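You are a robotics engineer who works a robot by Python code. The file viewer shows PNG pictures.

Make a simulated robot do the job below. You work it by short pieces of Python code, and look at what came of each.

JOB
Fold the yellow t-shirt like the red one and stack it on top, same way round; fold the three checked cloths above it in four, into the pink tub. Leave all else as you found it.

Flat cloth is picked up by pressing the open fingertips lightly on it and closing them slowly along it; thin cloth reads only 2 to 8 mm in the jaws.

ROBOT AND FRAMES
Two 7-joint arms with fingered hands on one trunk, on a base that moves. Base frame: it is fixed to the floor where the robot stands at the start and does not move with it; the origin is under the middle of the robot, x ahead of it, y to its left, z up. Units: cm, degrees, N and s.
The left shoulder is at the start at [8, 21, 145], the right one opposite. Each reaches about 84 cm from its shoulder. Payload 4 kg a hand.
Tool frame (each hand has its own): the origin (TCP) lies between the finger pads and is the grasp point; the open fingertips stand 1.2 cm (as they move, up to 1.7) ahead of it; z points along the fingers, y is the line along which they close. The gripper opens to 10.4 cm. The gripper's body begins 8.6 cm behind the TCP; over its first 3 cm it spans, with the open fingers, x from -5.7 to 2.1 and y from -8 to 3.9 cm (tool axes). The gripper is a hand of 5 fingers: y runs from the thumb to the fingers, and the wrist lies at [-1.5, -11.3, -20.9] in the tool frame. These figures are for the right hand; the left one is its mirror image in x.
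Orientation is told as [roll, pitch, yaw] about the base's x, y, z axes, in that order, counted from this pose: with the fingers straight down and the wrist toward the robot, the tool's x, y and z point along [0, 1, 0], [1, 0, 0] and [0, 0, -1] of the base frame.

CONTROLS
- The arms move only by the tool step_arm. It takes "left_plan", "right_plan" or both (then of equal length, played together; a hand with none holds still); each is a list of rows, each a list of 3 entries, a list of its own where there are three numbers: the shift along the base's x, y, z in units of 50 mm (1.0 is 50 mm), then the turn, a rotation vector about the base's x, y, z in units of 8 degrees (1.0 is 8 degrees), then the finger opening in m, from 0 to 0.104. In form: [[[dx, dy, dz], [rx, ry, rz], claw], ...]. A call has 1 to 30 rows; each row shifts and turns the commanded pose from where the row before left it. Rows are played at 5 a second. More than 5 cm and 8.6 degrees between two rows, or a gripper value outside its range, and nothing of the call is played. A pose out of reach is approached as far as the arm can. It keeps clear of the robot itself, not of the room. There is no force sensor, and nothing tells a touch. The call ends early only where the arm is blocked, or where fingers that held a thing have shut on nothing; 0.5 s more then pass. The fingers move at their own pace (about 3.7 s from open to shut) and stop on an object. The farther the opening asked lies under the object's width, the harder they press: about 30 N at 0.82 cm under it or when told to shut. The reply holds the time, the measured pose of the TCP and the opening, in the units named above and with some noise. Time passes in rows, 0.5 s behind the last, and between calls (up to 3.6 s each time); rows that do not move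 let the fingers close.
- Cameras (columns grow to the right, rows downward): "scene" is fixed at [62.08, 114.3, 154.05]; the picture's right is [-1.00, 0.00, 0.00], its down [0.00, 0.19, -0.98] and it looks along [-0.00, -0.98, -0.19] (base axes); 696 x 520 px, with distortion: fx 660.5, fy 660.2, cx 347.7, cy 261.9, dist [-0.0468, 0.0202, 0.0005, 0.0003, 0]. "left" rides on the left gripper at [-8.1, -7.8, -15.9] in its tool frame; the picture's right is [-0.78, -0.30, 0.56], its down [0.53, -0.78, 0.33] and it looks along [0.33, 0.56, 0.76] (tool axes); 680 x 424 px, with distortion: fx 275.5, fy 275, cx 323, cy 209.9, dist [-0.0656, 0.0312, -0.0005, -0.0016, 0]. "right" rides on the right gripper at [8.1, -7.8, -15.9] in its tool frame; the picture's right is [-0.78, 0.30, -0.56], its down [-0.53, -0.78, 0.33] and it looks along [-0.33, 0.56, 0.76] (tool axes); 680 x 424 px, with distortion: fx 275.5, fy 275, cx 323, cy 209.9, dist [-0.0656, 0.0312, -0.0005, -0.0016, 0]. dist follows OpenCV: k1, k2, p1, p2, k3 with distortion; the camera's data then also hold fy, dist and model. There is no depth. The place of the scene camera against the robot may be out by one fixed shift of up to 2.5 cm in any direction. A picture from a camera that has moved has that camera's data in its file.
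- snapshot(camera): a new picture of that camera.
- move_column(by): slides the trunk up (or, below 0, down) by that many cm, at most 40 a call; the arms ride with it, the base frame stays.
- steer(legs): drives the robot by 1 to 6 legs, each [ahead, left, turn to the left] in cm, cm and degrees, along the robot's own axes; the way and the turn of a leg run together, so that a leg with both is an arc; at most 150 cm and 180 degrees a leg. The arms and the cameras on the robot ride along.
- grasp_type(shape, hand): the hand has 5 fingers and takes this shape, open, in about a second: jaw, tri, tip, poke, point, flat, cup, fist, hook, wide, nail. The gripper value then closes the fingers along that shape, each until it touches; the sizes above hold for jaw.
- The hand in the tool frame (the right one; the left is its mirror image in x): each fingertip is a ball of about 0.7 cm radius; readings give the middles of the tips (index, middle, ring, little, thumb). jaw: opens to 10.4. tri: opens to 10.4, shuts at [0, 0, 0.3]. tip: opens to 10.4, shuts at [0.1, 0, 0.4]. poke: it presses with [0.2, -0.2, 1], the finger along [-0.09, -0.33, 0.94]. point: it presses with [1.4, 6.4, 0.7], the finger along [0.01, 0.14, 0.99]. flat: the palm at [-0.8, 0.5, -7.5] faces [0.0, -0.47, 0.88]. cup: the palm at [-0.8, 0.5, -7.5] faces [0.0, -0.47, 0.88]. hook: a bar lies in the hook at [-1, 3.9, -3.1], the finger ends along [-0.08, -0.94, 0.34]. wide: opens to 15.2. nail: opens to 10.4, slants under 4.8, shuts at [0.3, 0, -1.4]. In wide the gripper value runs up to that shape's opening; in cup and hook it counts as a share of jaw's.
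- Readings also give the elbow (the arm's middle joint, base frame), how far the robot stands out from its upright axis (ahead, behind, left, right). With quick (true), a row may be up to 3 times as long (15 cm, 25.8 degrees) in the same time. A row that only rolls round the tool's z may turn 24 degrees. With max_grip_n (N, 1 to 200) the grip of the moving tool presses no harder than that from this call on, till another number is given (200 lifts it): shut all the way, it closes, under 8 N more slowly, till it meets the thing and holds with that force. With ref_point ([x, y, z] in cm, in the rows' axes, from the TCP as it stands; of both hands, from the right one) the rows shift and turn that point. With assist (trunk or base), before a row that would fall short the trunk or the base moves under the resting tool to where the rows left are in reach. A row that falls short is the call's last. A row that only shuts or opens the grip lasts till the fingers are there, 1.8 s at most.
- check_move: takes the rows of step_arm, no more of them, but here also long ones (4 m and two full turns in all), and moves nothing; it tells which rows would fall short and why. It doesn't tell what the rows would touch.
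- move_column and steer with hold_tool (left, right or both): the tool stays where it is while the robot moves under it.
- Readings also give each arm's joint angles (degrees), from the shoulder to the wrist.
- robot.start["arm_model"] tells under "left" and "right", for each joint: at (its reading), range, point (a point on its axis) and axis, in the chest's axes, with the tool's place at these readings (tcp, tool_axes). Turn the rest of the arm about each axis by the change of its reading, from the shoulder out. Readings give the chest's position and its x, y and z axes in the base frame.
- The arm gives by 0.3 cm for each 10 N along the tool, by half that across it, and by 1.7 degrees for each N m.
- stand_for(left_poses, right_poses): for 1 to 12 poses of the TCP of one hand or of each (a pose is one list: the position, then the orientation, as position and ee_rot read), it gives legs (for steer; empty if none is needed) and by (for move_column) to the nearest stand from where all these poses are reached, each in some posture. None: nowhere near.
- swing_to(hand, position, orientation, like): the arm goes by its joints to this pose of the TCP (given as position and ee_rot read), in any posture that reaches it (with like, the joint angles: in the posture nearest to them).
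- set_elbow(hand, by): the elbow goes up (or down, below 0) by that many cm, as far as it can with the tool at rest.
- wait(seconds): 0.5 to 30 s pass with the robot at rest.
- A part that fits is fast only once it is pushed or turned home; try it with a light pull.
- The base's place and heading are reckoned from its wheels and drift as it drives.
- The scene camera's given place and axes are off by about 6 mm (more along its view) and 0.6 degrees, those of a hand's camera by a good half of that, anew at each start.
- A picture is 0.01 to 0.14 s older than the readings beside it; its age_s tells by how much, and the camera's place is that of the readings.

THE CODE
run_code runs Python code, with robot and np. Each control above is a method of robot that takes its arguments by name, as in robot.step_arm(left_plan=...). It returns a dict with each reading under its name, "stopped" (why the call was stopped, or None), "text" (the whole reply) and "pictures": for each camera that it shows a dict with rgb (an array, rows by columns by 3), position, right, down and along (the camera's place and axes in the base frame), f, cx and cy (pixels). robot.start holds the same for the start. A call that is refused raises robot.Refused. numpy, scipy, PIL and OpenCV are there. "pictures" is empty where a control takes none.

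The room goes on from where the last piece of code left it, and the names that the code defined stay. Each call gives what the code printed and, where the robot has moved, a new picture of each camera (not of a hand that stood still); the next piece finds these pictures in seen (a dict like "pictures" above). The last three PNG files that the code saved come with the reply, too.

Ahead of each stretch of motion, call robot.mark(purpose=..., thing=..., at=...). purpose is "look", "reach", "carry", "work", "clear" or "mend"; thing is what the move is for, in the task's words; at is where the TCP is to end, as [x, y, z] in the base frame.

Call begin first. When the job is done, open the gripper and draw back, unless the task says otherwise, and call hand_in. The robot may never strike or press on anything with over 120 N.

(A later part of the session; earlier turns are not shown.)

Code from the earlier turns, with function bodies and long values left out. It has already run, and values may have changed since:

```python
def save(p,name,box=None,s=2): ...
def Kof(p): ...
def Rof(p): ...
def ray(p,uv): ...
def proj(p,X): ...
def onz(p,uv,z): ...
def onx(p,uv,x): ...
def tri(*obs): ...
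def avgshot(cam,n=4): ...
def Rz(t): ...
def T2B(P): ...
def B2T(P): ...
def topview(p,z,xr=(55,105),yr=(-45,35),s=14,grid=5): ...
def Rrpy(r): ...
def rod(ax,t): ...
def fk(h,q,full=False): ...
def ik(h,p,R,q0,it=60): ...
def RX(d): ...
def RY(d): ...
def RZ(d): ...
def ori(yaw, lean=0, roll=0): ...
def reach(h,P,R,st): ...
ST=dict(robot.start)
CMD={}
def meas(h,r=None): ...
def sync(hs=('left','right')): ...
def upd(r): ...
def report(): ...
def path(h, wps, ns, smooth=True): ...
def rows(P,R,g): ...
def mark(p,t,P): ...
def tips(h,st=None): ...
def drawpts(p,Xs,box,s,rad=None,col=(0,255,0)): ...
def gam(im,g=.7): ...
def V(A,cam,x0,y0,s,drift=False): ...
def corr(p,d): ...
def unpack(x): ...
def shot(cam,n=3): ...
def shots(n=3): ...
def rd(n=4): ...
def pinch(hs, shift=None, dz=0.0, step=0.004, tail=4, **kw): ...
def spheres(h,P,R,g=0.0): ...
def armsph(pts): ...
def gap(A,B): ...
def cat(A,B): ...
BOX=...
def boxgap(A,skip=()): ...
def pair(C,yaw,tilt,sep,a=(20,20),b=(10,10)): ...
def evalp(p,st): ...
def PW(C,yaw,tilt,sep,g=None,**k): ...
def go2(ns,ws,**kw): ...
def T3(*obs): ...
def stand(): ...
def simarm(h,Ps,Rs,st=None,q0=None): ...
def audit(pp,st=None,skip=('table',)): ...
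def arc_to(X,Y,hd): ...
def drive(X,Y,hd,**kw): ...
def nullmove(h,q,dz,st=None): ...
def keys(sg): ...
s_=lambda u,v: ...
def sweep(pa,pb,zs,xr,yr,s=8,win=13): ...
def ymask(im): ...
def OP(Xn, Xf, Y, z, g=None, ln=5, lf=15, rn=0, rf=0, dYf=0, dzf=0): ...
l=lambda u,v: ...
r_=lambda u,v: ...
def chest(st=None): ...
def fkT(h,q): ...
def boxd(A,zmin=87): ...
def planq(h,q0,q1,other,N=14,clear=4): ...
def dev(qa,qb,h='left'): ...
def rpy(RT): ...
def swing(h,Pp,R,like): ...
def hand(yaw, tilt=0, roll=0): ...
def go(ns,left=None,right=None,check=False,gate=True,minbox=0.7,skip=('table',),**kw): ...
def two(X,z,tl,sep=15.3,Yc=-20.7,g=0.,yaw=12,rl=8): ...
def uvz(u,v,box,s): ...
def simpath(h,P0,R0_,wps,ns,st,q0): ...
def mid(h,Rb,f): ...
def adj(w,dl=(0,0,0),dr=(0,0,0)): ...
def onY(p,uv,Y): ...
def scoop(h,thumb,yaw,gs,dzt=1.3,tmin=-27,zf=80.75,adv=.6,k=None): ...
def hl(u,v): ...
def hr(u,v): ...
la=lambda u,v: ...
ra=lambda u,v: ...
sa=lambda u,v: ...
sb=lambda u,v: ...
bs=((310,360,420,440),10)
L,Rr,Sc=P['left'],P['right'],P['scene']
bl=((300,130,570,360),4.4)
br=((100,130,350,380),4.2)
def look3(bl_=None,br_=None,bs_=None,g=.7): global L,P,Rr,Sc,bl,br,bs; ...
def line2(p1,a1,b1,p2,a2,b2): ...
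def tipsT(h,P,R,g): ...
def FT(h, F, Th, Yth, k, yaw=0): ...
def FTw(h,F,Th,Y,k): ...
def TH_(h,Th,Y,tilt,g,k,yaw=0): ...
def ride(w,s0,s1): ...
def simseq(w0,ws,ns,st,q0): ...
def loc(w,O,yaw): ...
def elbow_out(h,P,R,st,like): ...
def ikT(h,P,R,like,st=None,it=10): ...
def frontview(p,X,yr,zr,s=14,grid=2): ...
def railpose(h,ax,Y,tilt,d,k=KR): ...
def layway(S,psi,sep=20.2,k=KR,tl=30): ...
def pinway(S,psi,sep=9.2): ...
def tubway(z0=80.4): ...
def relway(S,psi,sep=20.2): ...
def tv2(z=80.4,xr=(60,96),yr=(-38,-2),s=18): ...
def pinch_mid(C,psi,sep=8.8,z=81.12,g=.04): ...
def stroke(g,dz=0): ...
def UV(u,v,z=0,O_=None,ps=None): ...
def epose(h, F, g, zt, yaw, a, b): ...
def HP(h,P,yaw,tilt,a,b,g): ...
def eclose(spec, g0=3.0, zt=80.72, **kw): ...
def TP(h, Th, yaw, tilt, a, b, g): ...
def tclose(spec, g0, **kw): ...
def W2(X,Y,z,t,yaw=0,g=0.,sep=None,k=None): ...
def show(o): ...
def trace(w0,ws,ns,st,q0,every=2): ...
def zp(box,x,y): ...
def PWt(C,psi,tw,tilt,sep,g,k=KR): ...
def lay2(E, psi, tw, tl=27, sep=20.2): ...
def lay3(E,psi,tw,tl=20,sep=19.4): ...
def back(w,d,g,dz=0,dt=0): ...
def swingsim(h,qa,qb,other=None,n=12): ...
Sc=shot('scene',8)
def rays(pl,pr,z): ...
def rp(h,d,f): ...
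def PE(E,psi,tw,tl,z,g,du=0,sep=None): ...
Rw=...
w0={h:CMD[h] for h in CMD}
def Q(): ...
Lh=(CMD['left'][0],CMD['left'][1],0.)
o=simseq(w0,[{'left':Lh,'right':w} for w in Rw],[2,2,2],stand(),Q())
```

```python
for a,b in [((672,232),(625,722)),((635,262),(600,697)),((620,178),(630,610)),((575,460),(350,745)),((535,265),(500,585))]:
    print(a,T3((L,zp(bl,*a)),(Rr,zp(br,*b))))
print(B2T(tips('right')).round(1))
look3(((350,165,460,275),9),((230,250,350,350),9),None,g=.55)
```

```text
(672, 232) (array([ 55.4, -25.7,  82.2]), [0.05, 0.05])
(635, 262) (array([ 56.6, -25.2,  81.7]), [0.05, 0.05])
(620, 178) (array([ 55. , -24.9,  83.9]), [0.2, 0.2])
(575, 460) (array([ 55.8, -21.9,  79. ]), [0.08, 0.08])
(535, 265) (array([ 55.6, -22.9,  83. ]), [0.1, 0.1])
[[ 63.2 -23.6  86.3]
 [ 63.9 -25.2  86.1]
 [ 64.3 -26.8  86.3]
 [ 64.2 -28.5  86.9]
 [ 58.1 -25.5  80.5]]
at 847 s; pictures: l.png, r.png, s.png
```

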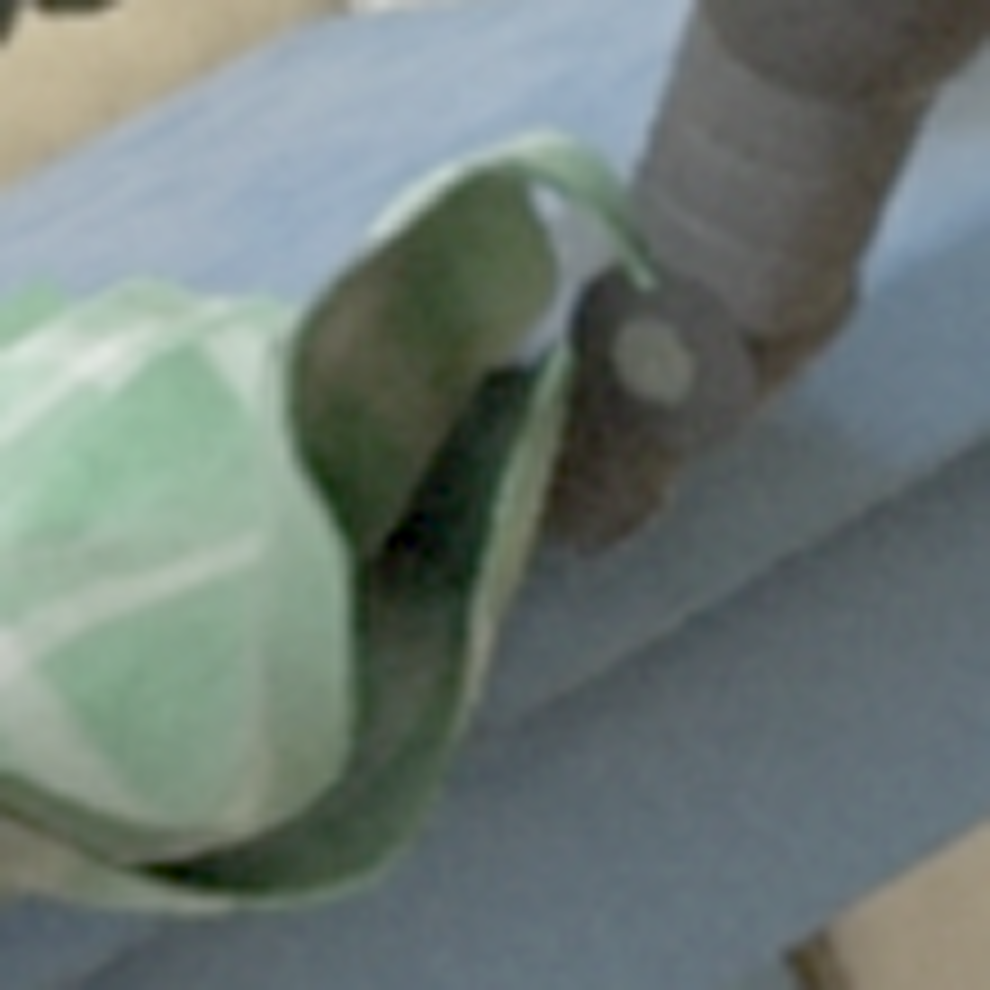

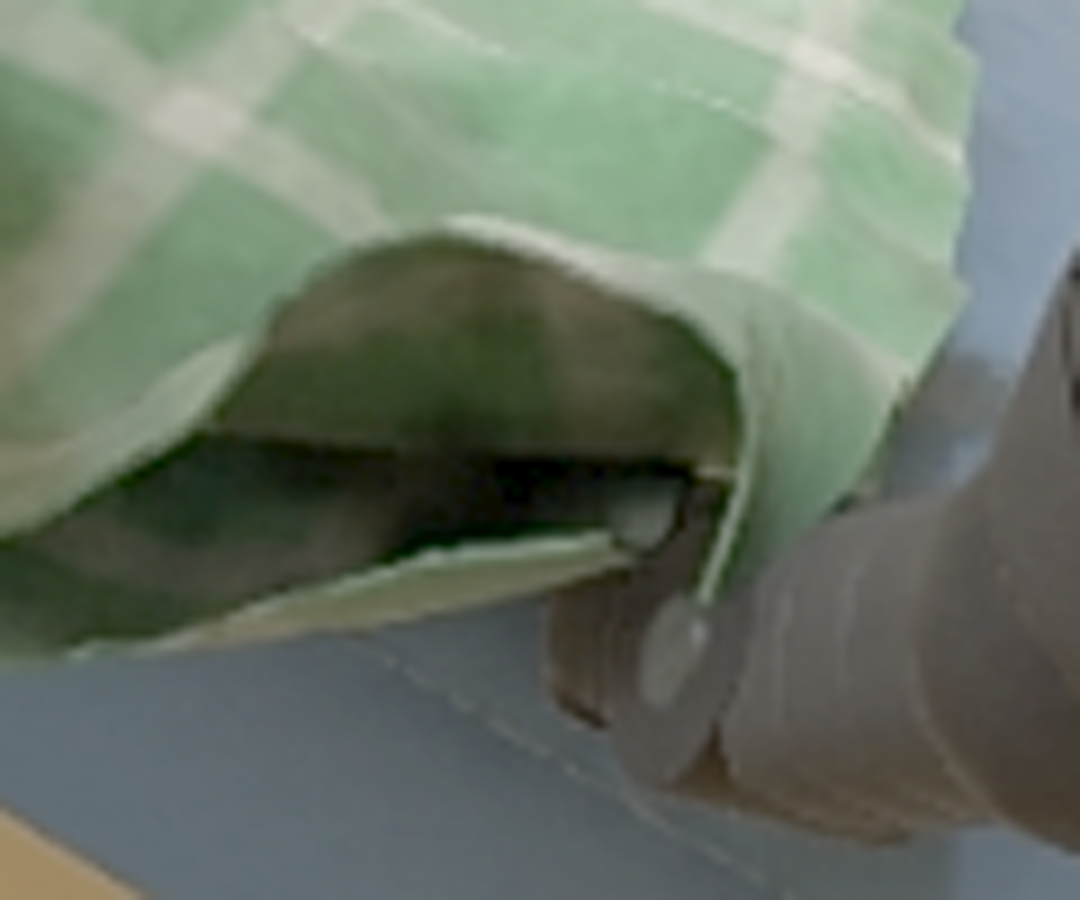

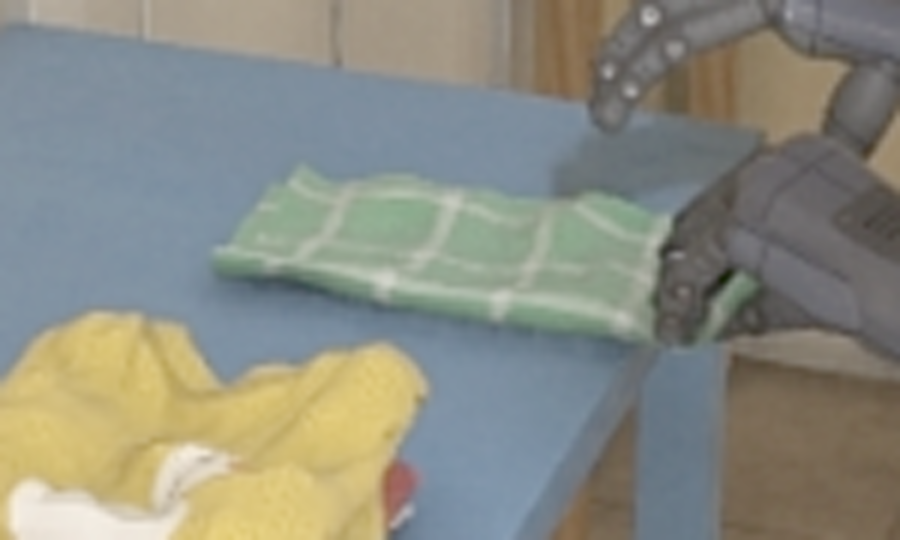

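```python
def atX(p,uv,Xs):
    o,d=ray(p,uv);o=B2T(o);d=B2T(d)
    return [np.round(o+d*(X-o[0])/d[0],1).tolist() for X in Xs]
for a in [(565,350),(530,368),(490,370),(585,520),(545,520)]: print('L',a,atX(L,zp(bl,*a),[56.5,57.5,58.5,60,62]))
for a in [(610,535),(635,555),(610,500),(680,480),(700,465),(860,495),(905,390),(575,660)]: print('R',a,atX(Rr,zp(br,*a),[56.5,57.5,58.5,60,62]))
```

```text
L (565, 350) [[56.5, -25.3, 81.7], [57.5, -25.6, 81.4], [58.5, -26.0, 81.1], [60.0, -26.6, 80.6], [62.0, -27.4, 80.0]]
L (530, 368) [[56.5, -24.9, 81.7], [57.5, -25.3, 81.4], [58.5, -25.7, 81.1], [60.0, -26.2, 80.7], [62.0, -27.0, 80.0]]
L (490, 370) [[56.5, -24.6, 81.9], [57.5, -25.0, 81.6], [58.5, -25.3, 81.3], [60.0, -25.9, 80.8], [62.0, -26.6, 80.2]]
L (585, 520) [[56.5, -24.8, 80.4], [57.5, -25.2, 80.0], [58.5, -25.5, 79.6], [60.0, -26.1, 79.1], [62.0, -26.8, 78.3]]
L (545, 520) [[56.5, -24.5, 80.6], [57.5, -24.8, 80.2], [58.5, -25.2, 79.8], [60.0, -25.7, 79.3], [62.0, -26.4, 78.5]]
R (610, 535) [[56.5, -24.9, 81.7], [57.5, -25.0, 81.1], [58.5, -25.0, 80.6], [60.0, -25.0, 79.8], [62.0, -25.1, 78.6]]
R (635, 555) [[56.5, -25.1, 81.7], [57.5, -25.2, 81.1], [58.5, -25.2, 80.5], [60.0, -25.3, 79.7], [62.0, -25.4, 78.6]]
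R (610, 500) [[56.5, -24.8, 81.9], [57.5, -24.8, 81.4], [58.5, -24.9, 80.8], [60.0, -24.9, 80.0], [62.0, -24.9, 78.9]]
R (680, 480) [[56.5, -25.2, 82.3], [57.5, -25.2, 81.8], [58.5, -25.2, 81.2], [60.0, -25.3, 80.5], [62.0, -25.4, 79.4]]
R (700, 465) [[56.5, -25.2, 82.4], [57.5, -25.3, 81.9], [58.5, -25.3, 81.4], [60.0, -25.4, 80.7], [62.0, -25.5, 79.7]]
R (860, 495) [[56.5, -26.2, 82.8], [57.5, -26.3, 82.3], [58.5, -26.4, 81.9], [60.0, -26.6, 81.1], [62.0, -26.8, 80.2]]
R (905, 390) [[56.5, -26.1, 83.6], [57.5, -26.2, 83.2], [58.5, -26.3, 82.7], [60.0, -26.5, 82.1], [62.0, -26.7, 81.2]]
R (575, 660) [[56.5, -25.2, 80.8], [57.5, -25.2, 80.2], [58.5, -25.2, 79.6], [60.0, -25.3, 78.6], [62.0, -25.4, 77.4]]
at 847 s; pictures: none, as the robot has not moved
```

```python
mark('reach','green checked cloth',(60.5,-23.4,83.6))
Rw=[TP('right',(58.3,-25.6,78.6),0,47,10,22,6.4),TP('right',(58.3,-24.8,77.0),0,50,10,22,6.4),TP('right',(58.3,-23.8,77.4),0,50,10,22,6.4),TP('right',(58.3,-23.8,79.0),0,47,10,22,6.4),TP('right',(58.1,-23.9,80.6),0,44,10,22,6.4)]
w0={h:CMD[h] for h in CMD}
o=simseq(w0,[{'left':Lh,'right':w} for w in Rw],[2,2,2,2,2],stand(),Q());show(o)
for w in Rw: print(tipsT('right',w[0],w[1],6.4)[0].round(1))
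```

```text
{'left': (0.0, 32, 11.6, 'stack'), 'right': (0.0, 24, 21.5, 'stack')} 1.1 {'left': [2.0, -33.0, -43.0, 85.0, 24.0, 32.0, -34.0], 'right': [-4.0, -42.0, 10.0, 100.0, -47.0, 39.0, 53.0]}
[ 63.1 -23.7  84.7]
[ 62.7 -22.9  83.3]
[ 62.7 -21.9  83.7]
[ 63.1 -21.9  85.1]
[ 63.2 -22.   86.4]
at 847 s; pictures: none, as the robot has not moved
```

```python
r=go([2,1,1,2,2],right=Rw)
look3(((320,165,460,285),7.5),((200,230,350,360),7.5),None,g=.55)
```

```text
t 849.0 stopped None base [27.1 -8.8] 0.3 chest z 124.08
left [ 56.84 -17.92  81.6 ] err [ 0.07 -0.06 -0.16] [-0.2 -0.2 -0.2] w 0.0 elbow [ 17.  12. 100.] q [  3. -34. -42.  85.  21.  32. -31.]
right [ 60.59 -23.43  83.65] err [-0.   -0.08 -0.04] [-0.1 -0.3 -0.1] w 6.4 elbow [ 14. -32. 103.] q [ -5. -42.  10. 100. -45.  39.  51.]
at 849 s; pictures: scene, right, l.png, r.png, s.png
```

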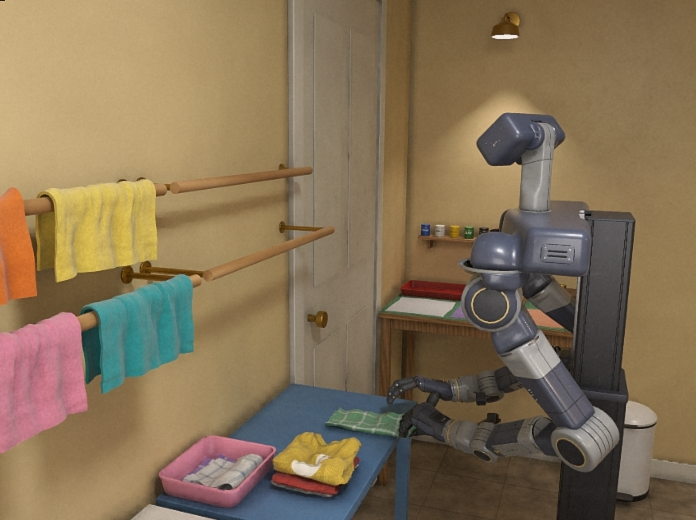

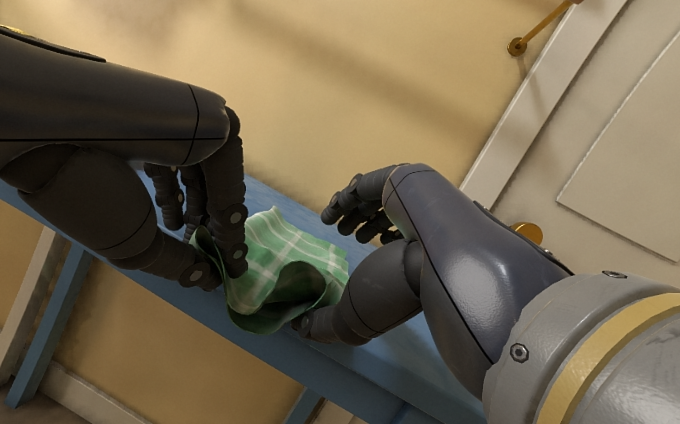

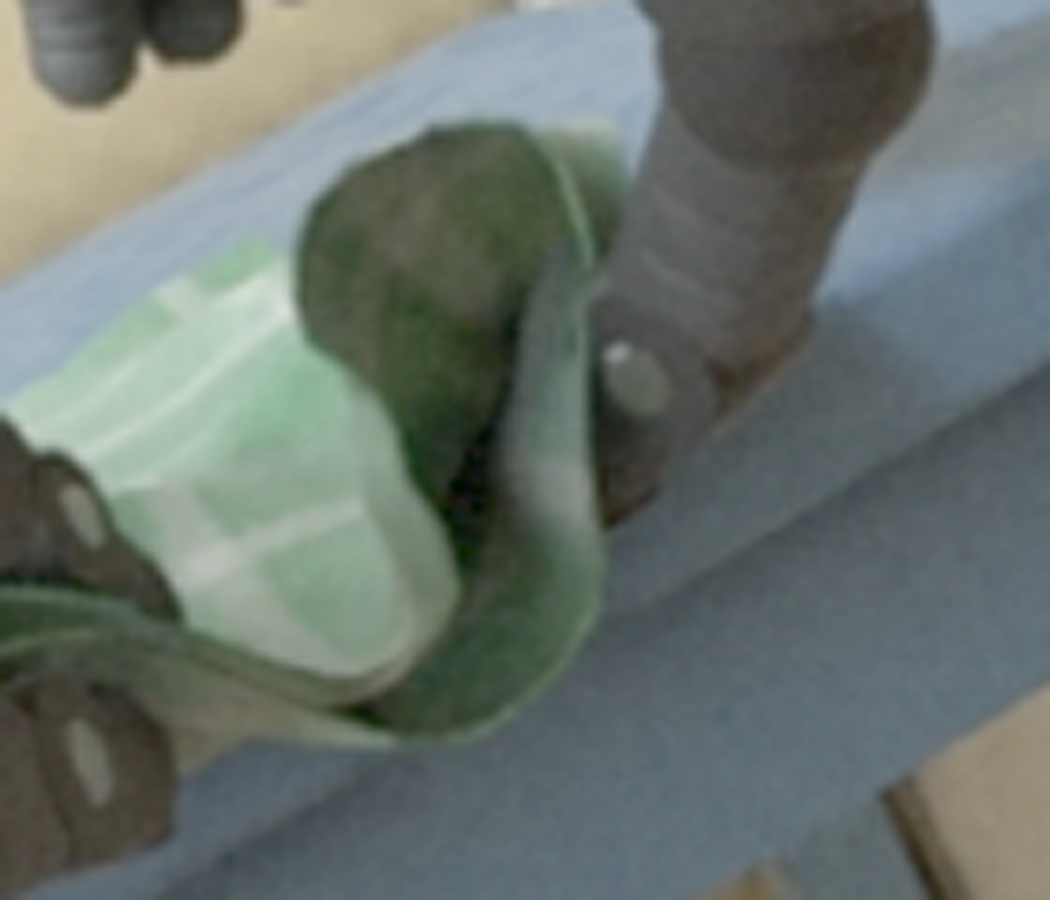

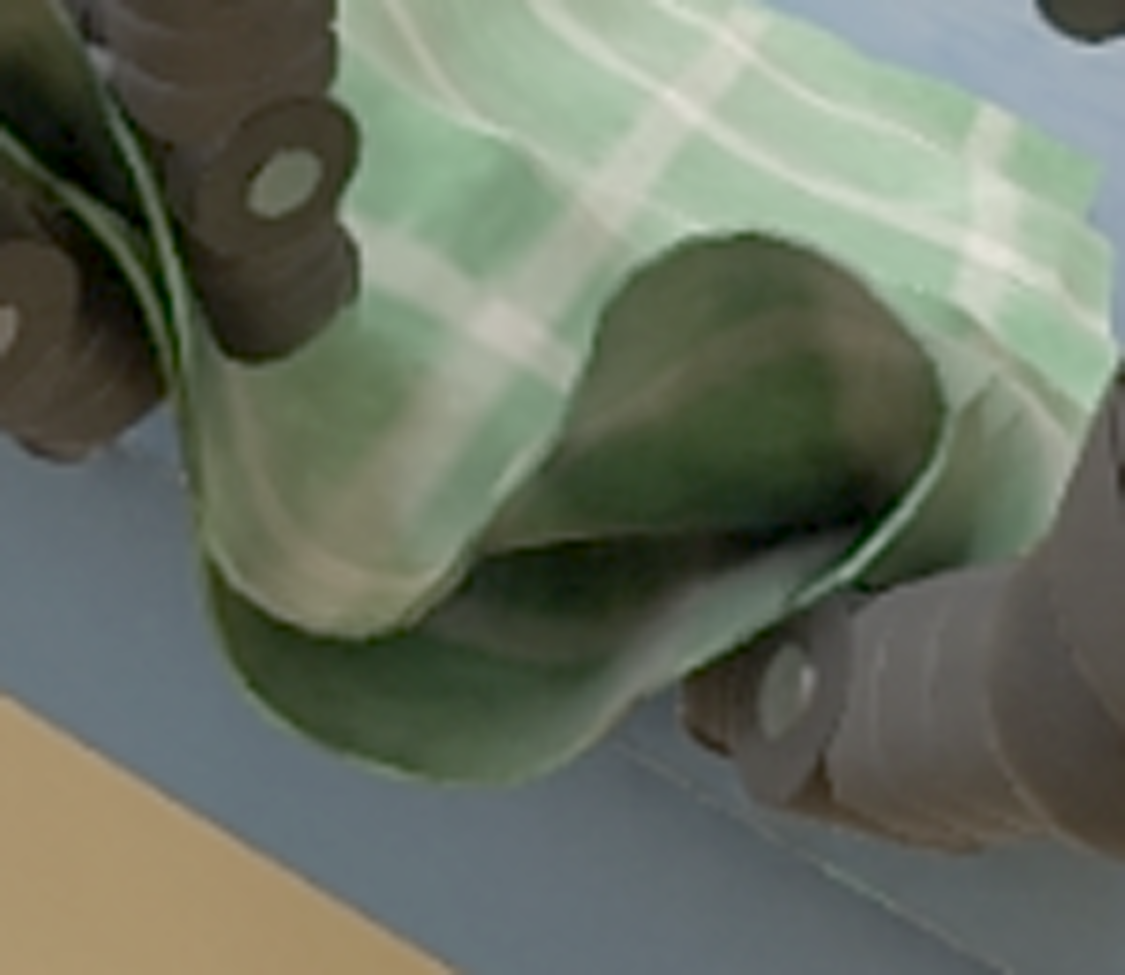

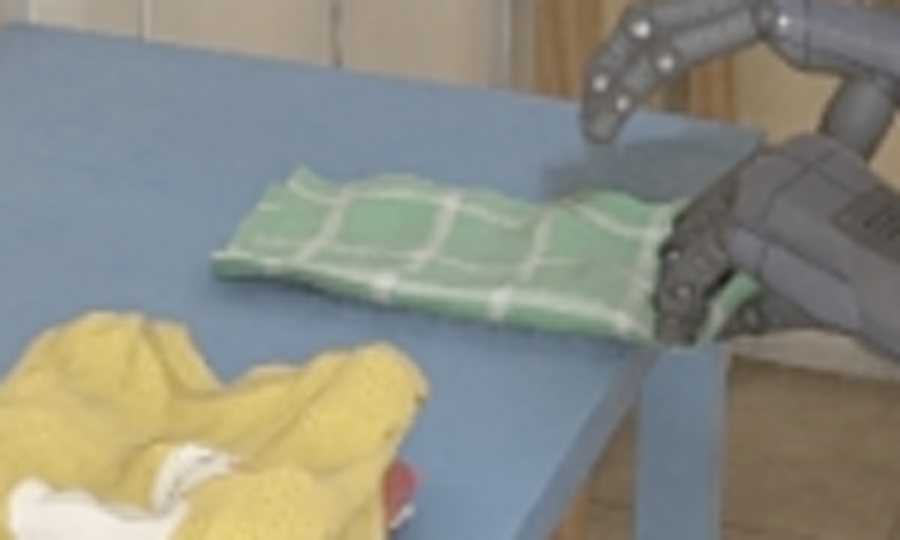

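```python
r=tclose({'right':((58.1,-23.9,80.6),(58.3,-24.4,81.15),0,44,10,22)},6.4,max_grip_n=13)
look3(((230,130,560,360),3.5),((130,160,430,380),3.8),None,g=.6)
```

```text
t 852.5 stopped None base [27.1 -8.8] 0.3 chest z 124.08
left [ 56.82 -17.92  81.6 ] err [ 0.06 -0.06 -0.16] [-0.2 -0.2 -0.1] w 0.0 elbow [ 17.  12. 100.] q [  3. -34. -42.  85.  21.  32. -31.]
right [ 58.77 -24.36  81.94] err [-0.   -0.02 -0.07] [-0.2  0.1 -0.1] w 0.0 elbow [ 13. -31. 104.] q [ -4. -43.  12.  96. -43.  43.  49.]
right [[59.1, -23.53, 82.01], [59.76, -25.09, 81.72], [59.79, -26.88, 81.58], [59.7, -28.71, 82.4], [58.38, -24.37, 80.99]]
at 852 s; pictures: scene, right, l.png, r.png, s.png
```

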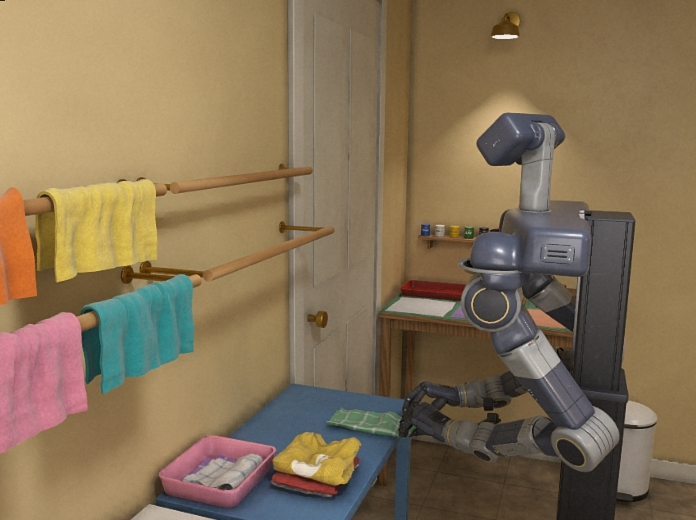

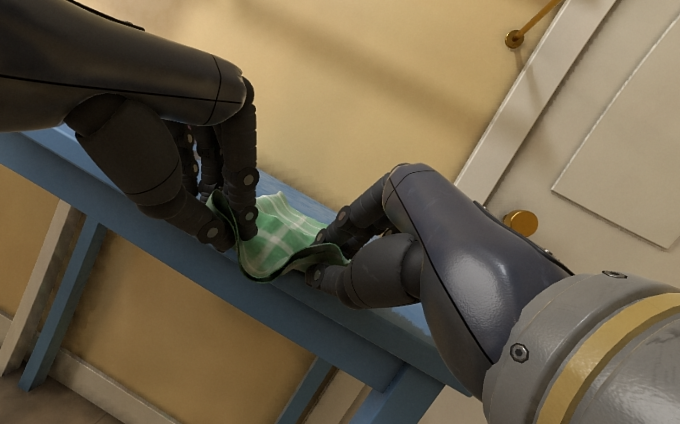

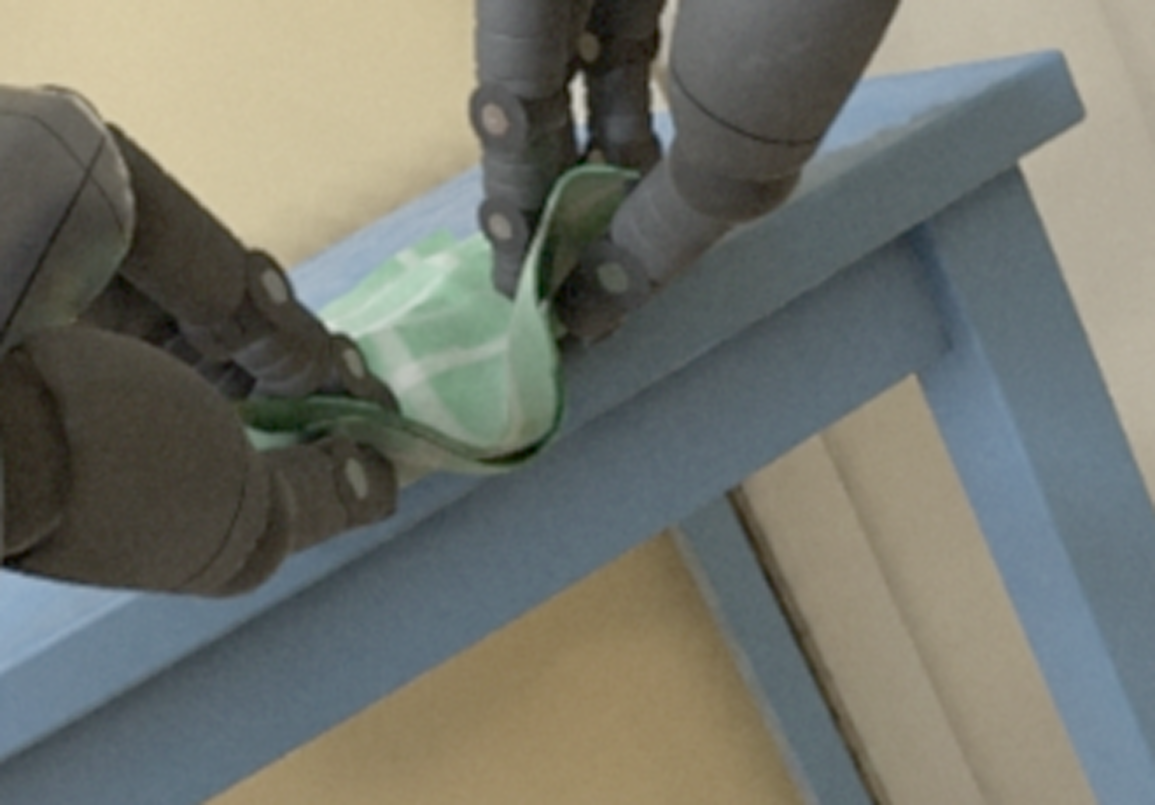

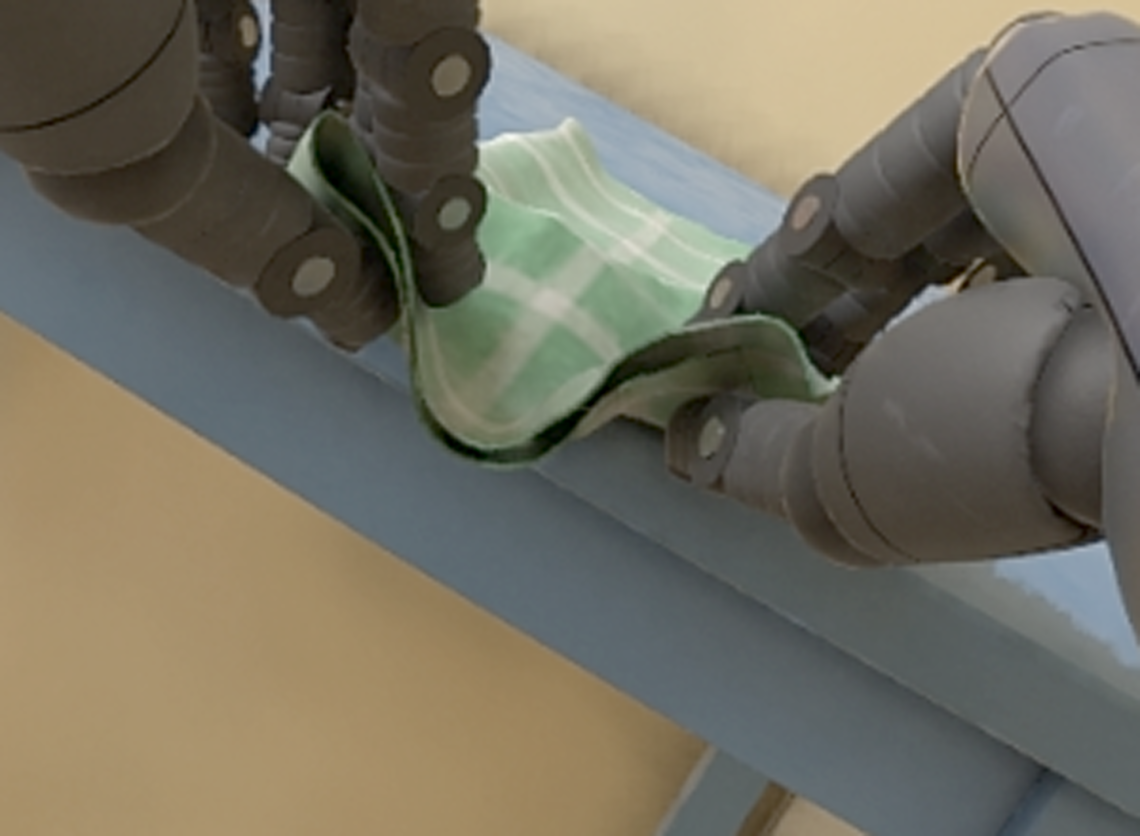

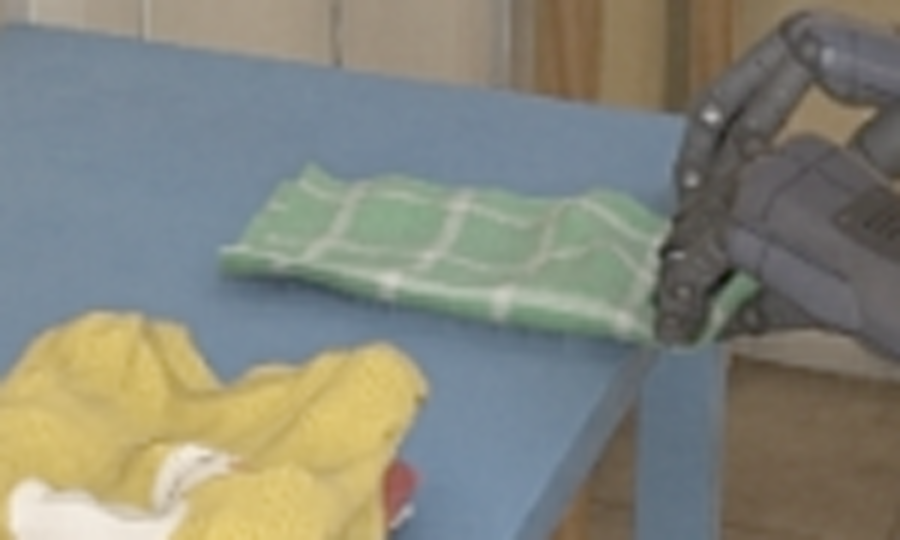

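```python
for a,z in [((222,250),81.6),((222,270),80.3),((312,168),81.0),((275,190),80.4),((385,290),81),((505,305),81),((625,322),81),((360,188),81),((463,195),81),((590,200),81.5)]:
    print(a,B2T(onz(Sc,zp(bs,*a),z)).round(1))
for a,b in [((440,232),(570,120))]:
    pass
print(B2T(tips('left')).round(1)[[0,4]],B2T(tips('right')).round(1)[[0,4]])
save(gam(topview(Sc,81.0,(52,86),(-34,-10),30,2),.8),'tv.png',None,1)
```

```text
(222, 250) [ 78.  -14.7  81.6]
(222, 270) [ 78.3 -15.5  80.3]
(312, 168) [ 77.8 -25.2  81. ]
(275, 190) [ 79.  -23.7  80.4]
(385, 290) [ 70.7 -14.8  81. ]
(505, 305) [ 65.6 -15.3  81. ]
(625, 322) [ 60.6 -15.5  81. ]
(360, 188) [ 75.1 -24.   81. ]
(463, 195) [ 70.7 -24.9  81. ]
(590, 200) [ 65.  -25.4  81.5]
[[ 57.1 -18.7  81.7]
 [ 56.5 -18.   80.8]] [[ 59.1 -23.5  82. ]
 [ 58.4 -24.4  81. ]]
at 852 s; pictures: tv.png
```

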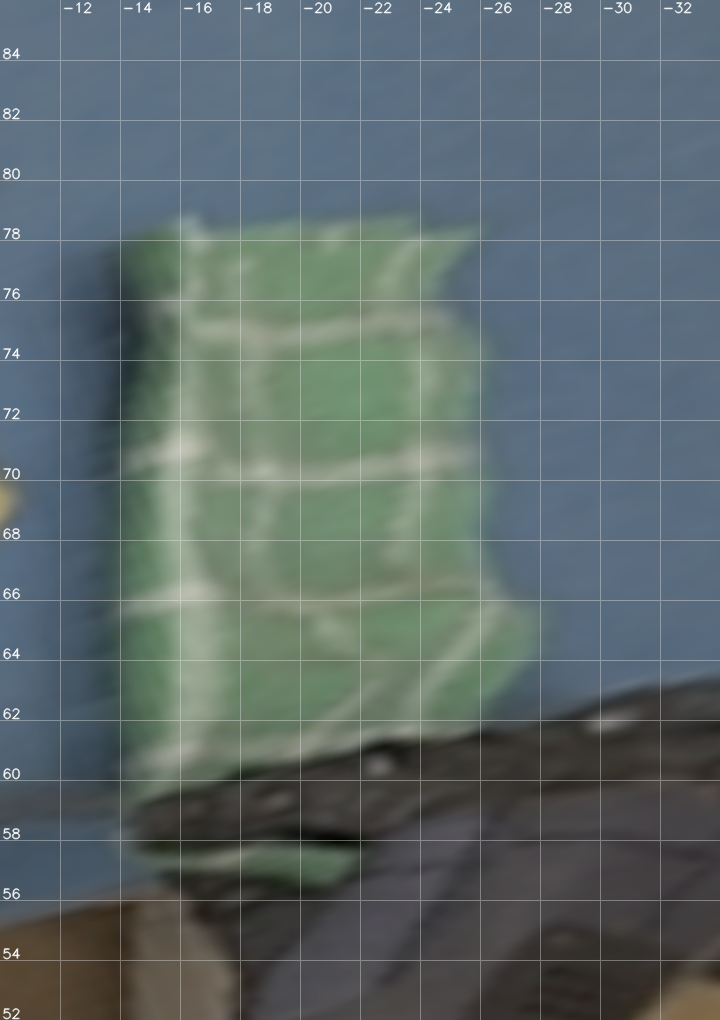

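```python
def W3(X,Y,z,t,yaw=0,d=(0,0,1.2),g=0.,sep=7.1,k=None): 
    d=np.array(d,float);return adj(W2(X,Y,z,t,yaw,g=g,sep=sep,k=k),dl=d/2,dr=-d/2)
lift=[W3(61.5,-18.8,85.3,38,-2,(-1.3,0,.4),sep=6.9),W3(69,-13.3,90,32,-5,(-.5,0,1.0)),W3(76.5,-9.3,96,30,-4),W3(80.3,-7,102,30,-2),W3(80.3,-5,108,30,0)]
nsl=[4,5,5,4,4]
Yc=17.5
tot=[W3(80.8,2,109,32),W3(86,12,109,33),W3(92.5,16,108.5,34),W3(94.2,Yc,105,34)]
w0={h:CMD[h] for h in CMD}
o=simseq(w0,lift,nsl,stand(),Q());show(o)
trace(w0,lift,nsl,stand(),Q())
o2=simseq(lift[-1],tot,[4,5,4,3],stand(),o[2]);show(o2)
print(BOX)
```

```text
{'left': (0.0, 29, 4.8, 'stack'), 'right': (0.0, 20, 11.5, 'rail')} 1.4 {'left': [23.0, 23.0, -34.0, 118.0, 22.0, -64.0, 12.0], 'right': [-66.0, 31.0, 56.0, 114.0, 1.0, -63.0, -13.0]}
left [[4, -34, -43, 85], [4, -35, -40, 93], [6, -35, -37, 100], [8, -32, -34, 106], [12, -26, -32, 110], [18, -19, -33, 112], [23, -11, -36, 112], [24, -2, -37, 112], [24, 7, -37, 112], [24, 14, -36, 113], [23, 18, -35, 116], [23, 23, -34, 118]] err 0.0 mg 29
right [[-4, -43, 12, 96], [-6, -44, 10, 102], [-11, -43, 9, 107], [-22, -39, 9, 111], [-47, -35, 18, 114], [-65, -30, 30, 115], [-78, -23, 45, 115], [-86, -13, 59, 114], [-83, 7, 69, 112], [-73, 18, 64, 112], [-69, 25, 59, 113], [-66, 31, 56, 114]] err 0.0 mg 20
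{'left': (0.0, 28, 0.2, 'teal'), 'right': (0.0, 33, 1.7, 'wall')} 1.8 {'left': [39.0, 43.0, -22.0, 73.0, 66.0, -55.0, -35.0], 'right': [-56.0, 59.0, 43.0, 50.0, -37.0, -23.0, 13.0]}
{'rail': ((84, -37, 125.9), (86.2, 26, 128.1)), 'uprail': ((90.4, -37, 141.9), (92.6, 26, 144)), 'wall': ((98.5, -200, 0), (120, 200, 250)), 'tub': ((80.4, 7.4, 80), (99, 28.1, 84.5)), 'table': ((60, -39.5, 60), (99, 90, 80)), 'teal': ((83.3, 33, 112), (88, 62, 131)), 'stack': ((62.3, -0.8, 80), (78.4, 17.4, 87.8))}
at 852 s; pictures: none, as the robot has not moved
```

```python
mark('carry','green checked cloth',(80.3,-5,107))
lift[-1]=W3(80.3,-5.5,107,30,0)
r=go2(nsl,lift)
look3(((150,100,560,424),2.6),((100,100,510,424),2.6),((250,300,420,480),5),g=.7)
```

```text
t 858.1 stopped None base [27.1 -8.8] 0.3 chest z 124.09
left [ 80.37  -1.99 107.5 ] err [ 0.07 -0.04 -0.1 ] [-0.1  0.3 -0.2] w 0.0 elbow [43. 16. 95.] q [ 20.  20. -30. 118.  20. -63.  10.]
right [ 80.27  -9.03 106.31] err [-0.03  0.02 -0.09] [-0.1  0.1 -0.1] w 0.0 elbow [ 38. -16.  98.] q [-70.  31.  61. 114.   2. -62. -16.]
at 859 s; pictures: scene, right, left, l.png, r.png, s.png
```

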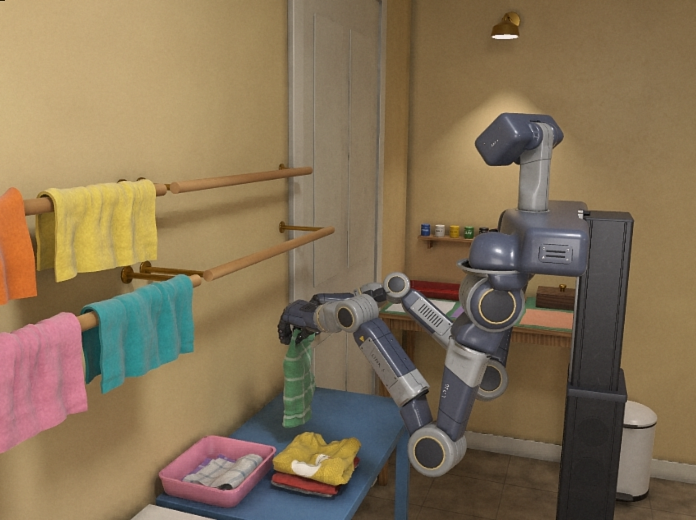

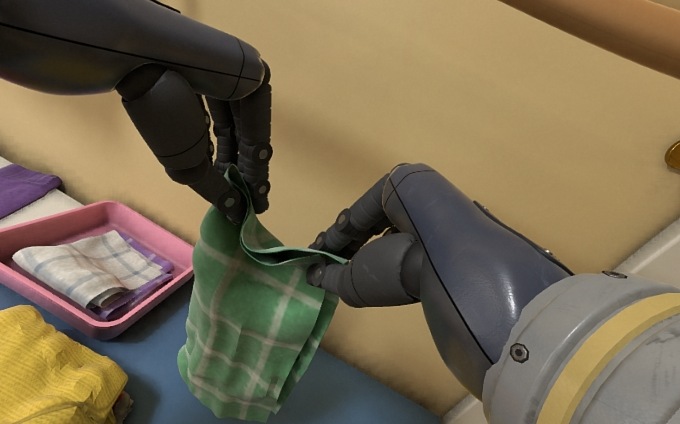

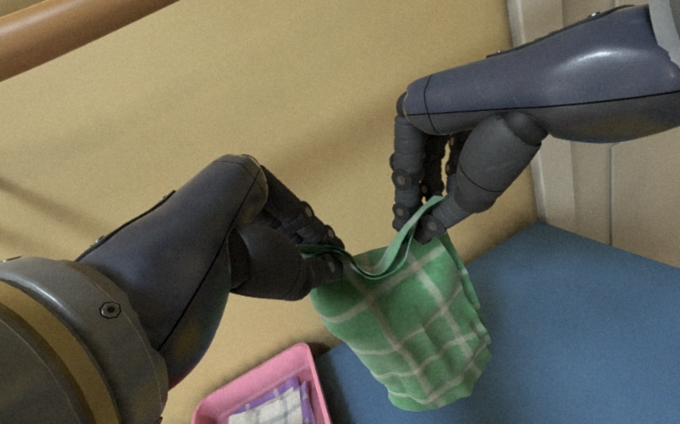

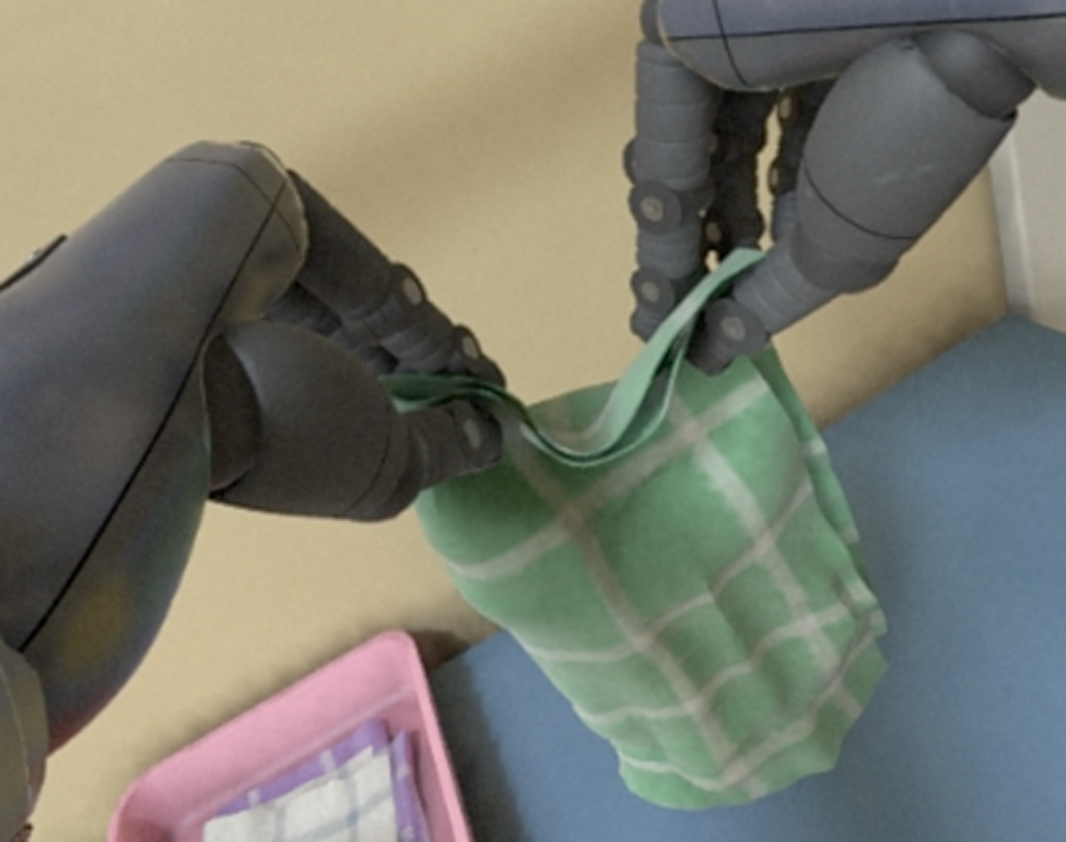

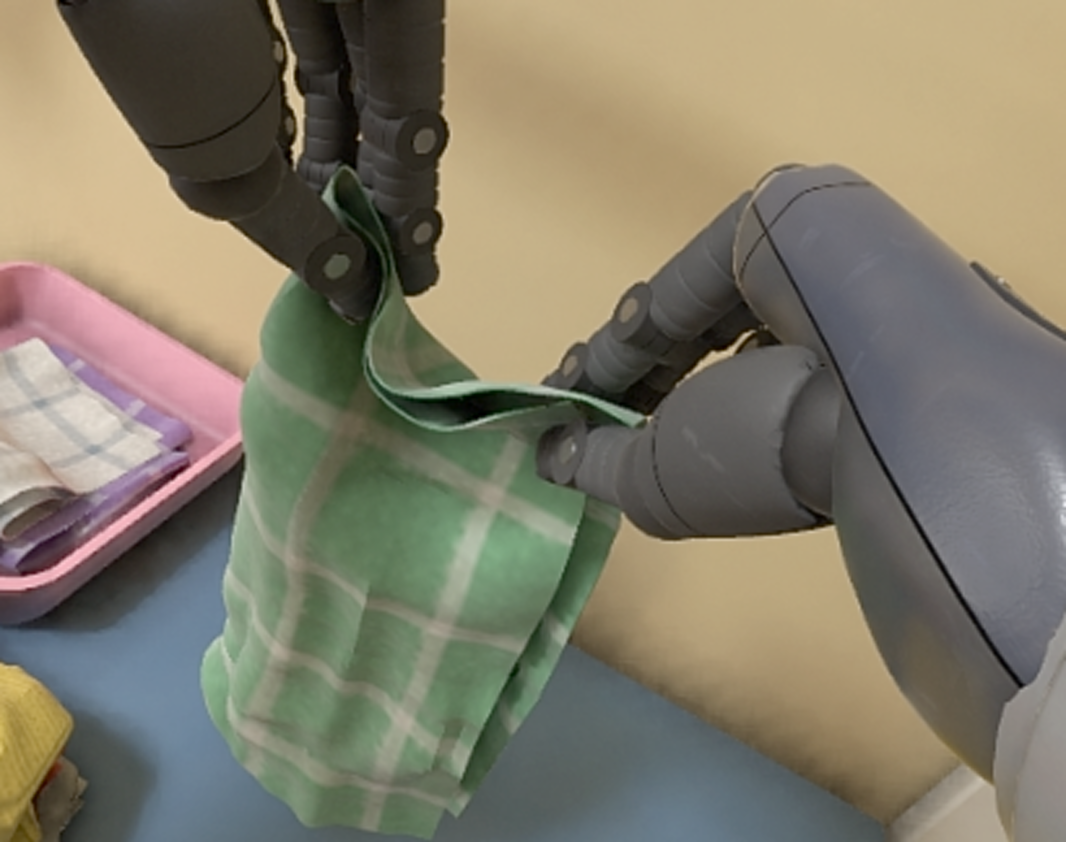

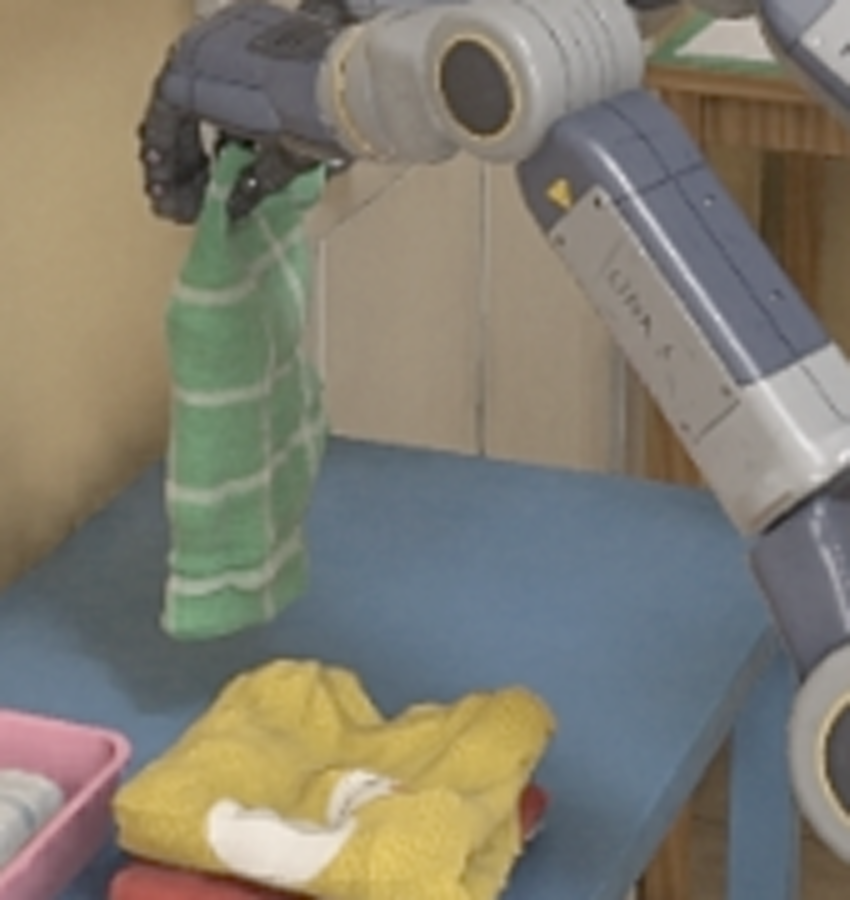

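```python
for a,b in [((570,517),(347,425)),((685,430),(492,495)),((645,640),(293,560)),((763,545),(440,628)),((700,705),(275,660)),((812,622),(400,720)),((733,778),(262,745)),((833,692),(378,780)),((860,715),(435,838))]:
    print(a,T3((L,zp(bl,*a)),(Rr,zp(br,*b))))
def onY(p,uv,Y):
    o,d=ray(p,uv);o=B2T(o);d=B2T(d);return (o+d*(Y-o[1])/d[1]).round(1)
for a in [(170,635),(210,640),(185,585),(185,495),(185,397),(195,295)]: print(a,onY(Sc,zp(bs,*a),-0.3))
print(onY(Sc,zp(bs,305,595),-10))
def detail(w0,ws,ns,q0,h='left',st=None):
    S=simpath(h,w0[h][0],w0[h][1],[w[h] for w in ws],ns,st or stand(),q0[h])
    print([ (float(boxgap(s[3],('table',))[0]),boxgap(s[3],('table',))[1]) for s in S])
w0={h:CMD[h] for h in CMD}
tot=[W3(81,1.5,107.8,32),W3(86,11,107.5,34),W3(92,15.8,106.8,36),W3(94.2,Yc,104.5,36)]
detail(w0,tot,[3,5,4,3],Q());show(simseq(w0,tot,[3,5,4,3],stand(),Q()))
```

```text
(570, 517) (array([ 79.2,  -3.3, 102.9]), [0.02, 0.02])
(685, 430) (array([ 80.5,  -7.8, 102.2]), [0.01, 0.01])
(645, 640) (array([78.4, -3.5, 97.8]), [0.03, 0.03])
(763, 545) (array([79.4, -8.5, 97.5]), [0.05, 0.05])
(700, 705) (array([78.6, -4.2, 93.1]), [0.06, 0.06])
(812, 622) (array([78.4, -8.8, 94. ]), [0.0, 0.0])
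(733, 778) (array([80.9, -4.4, 84.1]), [0.05, 0.05])
(833, 692) (array([79.7, -9.2, 88.1]), [0.22, 0.22])
(860, 715) (array([ 87.1, -13.7,  72.1]), [0.92, 0.92])
(170, 635) [83.  -0.3 85.6]
(210, 640) [81.  -0.3 85.7]
(185, 585) [82.2 -0.3 88.3]
(185, 495) [82.2 -0.3 92.7]
(185, 397) [82.1 -0.3 97.5]
(195, 295) [ 81.5  -0.3 102.5]
[ 80.3 -10.   83.9]
[(11.3, 'rail'), (11.1, 'rail'), (10.8, 'rail'), (10.6, 'rail'), (10.3, 'rail'), (9.9, 'rail'), (9.5, 'rail'), (9.1, 'rail'), (8.8, 'rail'), (7.8, 'teal'), (5.8, 'teal'), (4.0, 'teal'), (2.6, 'teal'), (1.6, 'teal'), (0.8, 'teal'), (0.3, 'teal')]
{'left': (0.0, 29, 0.3, 'teal'), 'right': (0.0, 32, 1.8, 'wall')} 1.8 {'left': [37.0, 41.0, -18.0, 73.0, 67.0, -55.0, -39.0], 'right': [-59.0, 59.0, 50.0, 50.0, -38.0, -18.0, 9.0]}
at 859 s; pictures: none, as the robot has not moved
```

```python
Yc=17.8
w0={h:CMD[h] for h in CMD}
tot=[W3(82.6,-1.5,108.3,31),W3(83.6,8,108.4,32),W3(83.6,15.5,108.0,33),W3(83.8,Yc,107.0,33)]
lay=[W3(85.8,Yc,104.9,33),W3(89,Yc,103,34),W3(92.3,Yc,99.5,34),W3(94.3,Yc,95.7,34)]
back=[W3(93.3,Yc,92.8,35,0,(-.4,0,1.1)),W3(90.8,Yc,89.6,36,0,(-.9,0,.7)),W3(88.4,Yc,87.2,36,0,(-1.2,0,.1))]
detail(w0,tot,[2,4,3,2],Q());o=simseq(w0,tot,[2,4,3,2],stand(),Q());show(o)
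detail(tot[-1],lay,[2,2,3,3],o[2]);o2=simseq(tot[-1],lay,[2,2,3,3],stand(),o[2]);show(o2)
detail(lay[-1],back,[2,3,3],o2[2]);detail(lay[-1],back,[2,3,3],o2[2],'right');o3=simseq(lay[-1],back,[2,3,3],stand(),o2[2]);show(o3)
```

```text
[(11.3, 'rail'), (9.9, 'rail'), (9.1, 'rail'), (8.9, 'rail'), (8.7, 'rail'), (8.6, 'rail'), (8.6, 'rail'), (8.7, 'rail'), (8.2, 'teal'), (6.4, 'teal'), (5.3, 'teal'), (4.4, 'teal')]
{'left': (0.0, 29, 4.4, 'teal'), 'right': (0.0, 31, 9.7, 'rail')} 1.8 {'left': [47.0, 31.0, -17.0, 97.0, 63.0, -70.0, -28.0], 'right': [-76.0, 51.0, 49.0, 75.0, -40.0, -35.0, 15.0]}
[(4.4, 'teal'), (3.9, 'teal'), (3.4, 'teal'), (2.9, 'teal'), (3.0, 'teal'), (2.5, 'teal'), (2.5, 'teal'), (2.9, 'teal'), (2.8, 'wall'), (2.1, 'wall'), (1.6, 'wall')]
{'left': (0.0, 45, 1.6, 'wall'), 'right': (0.0, 31, 1.6, 'wall')} 1.8 {'left': [36.0, 36.0, -18.0, 64.0, 73.0, -50.0, -53.0], 'right': [-56.0, 57.0, 56.0, 37.0, -57.0, -6.0, 25.0]}
[(1.6, 'wall'), (2.1, 'wall'), (2.8, 'wall'), (3.7, 'wall'), (4.7, 'wall'), (5.5, 'tub'), (4.5, 'tub'), (3.6, 'tub'), (2.8, 'tub')]
[(1.6, 'wall'), (1.9, 'wall'), (2.4, 'wall'), (3.1, 'wall'), (3.9, 'wall'), (3.6, 'stack'), (2.8, 'stack'), (2.0, 'stack'), (1.4, 'stack')]
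{'left': (0.0, 61, 1.6, 'wall'), 'right': (0.0, 32, 1.4, 'stack')} 1.8 {'left': [40.0, 21.0, -14.0, 65.0, 82.0, -52.0, -73.0], 'right': [-65.0, 56.0, 88.0, 37.0, -66.0, 12.0, 11.0]}
at 859 s; pictures: none, as the robot has not moved
```

```python
mark('carry','green checked cloth',(83.8,Yc,107))
r=go2([2,4,3,2],tot)
look3(((250,200,560,424),3.4),((100,200,410,424),3.4),((160,330,330,520),5),g=.7)
```

```text
t 861.8 stopped None base [27.1 -8.8] 0.3 chest z 124.15
left [ 83.86  21.41 107.5 ] err [ 0.06  0.06 -0.1 ] [-0.3  0.2 -0.1] w 0.0 elbow [44. 22. 97.] q [ 47.  31. -16.  98.  63. -71. -28.]
right [ 83.81  14.26 106.33] err [ 0.01  0.01 -0.07] [-0.1 -0.   0.1] w 0.0 elbow [ 38.  -6. 106.] q [-79.  54.  56.  76. -41. -32.   9.]
at 862 s; pictures: scene, right, left, l.png, r.png, s.png
```

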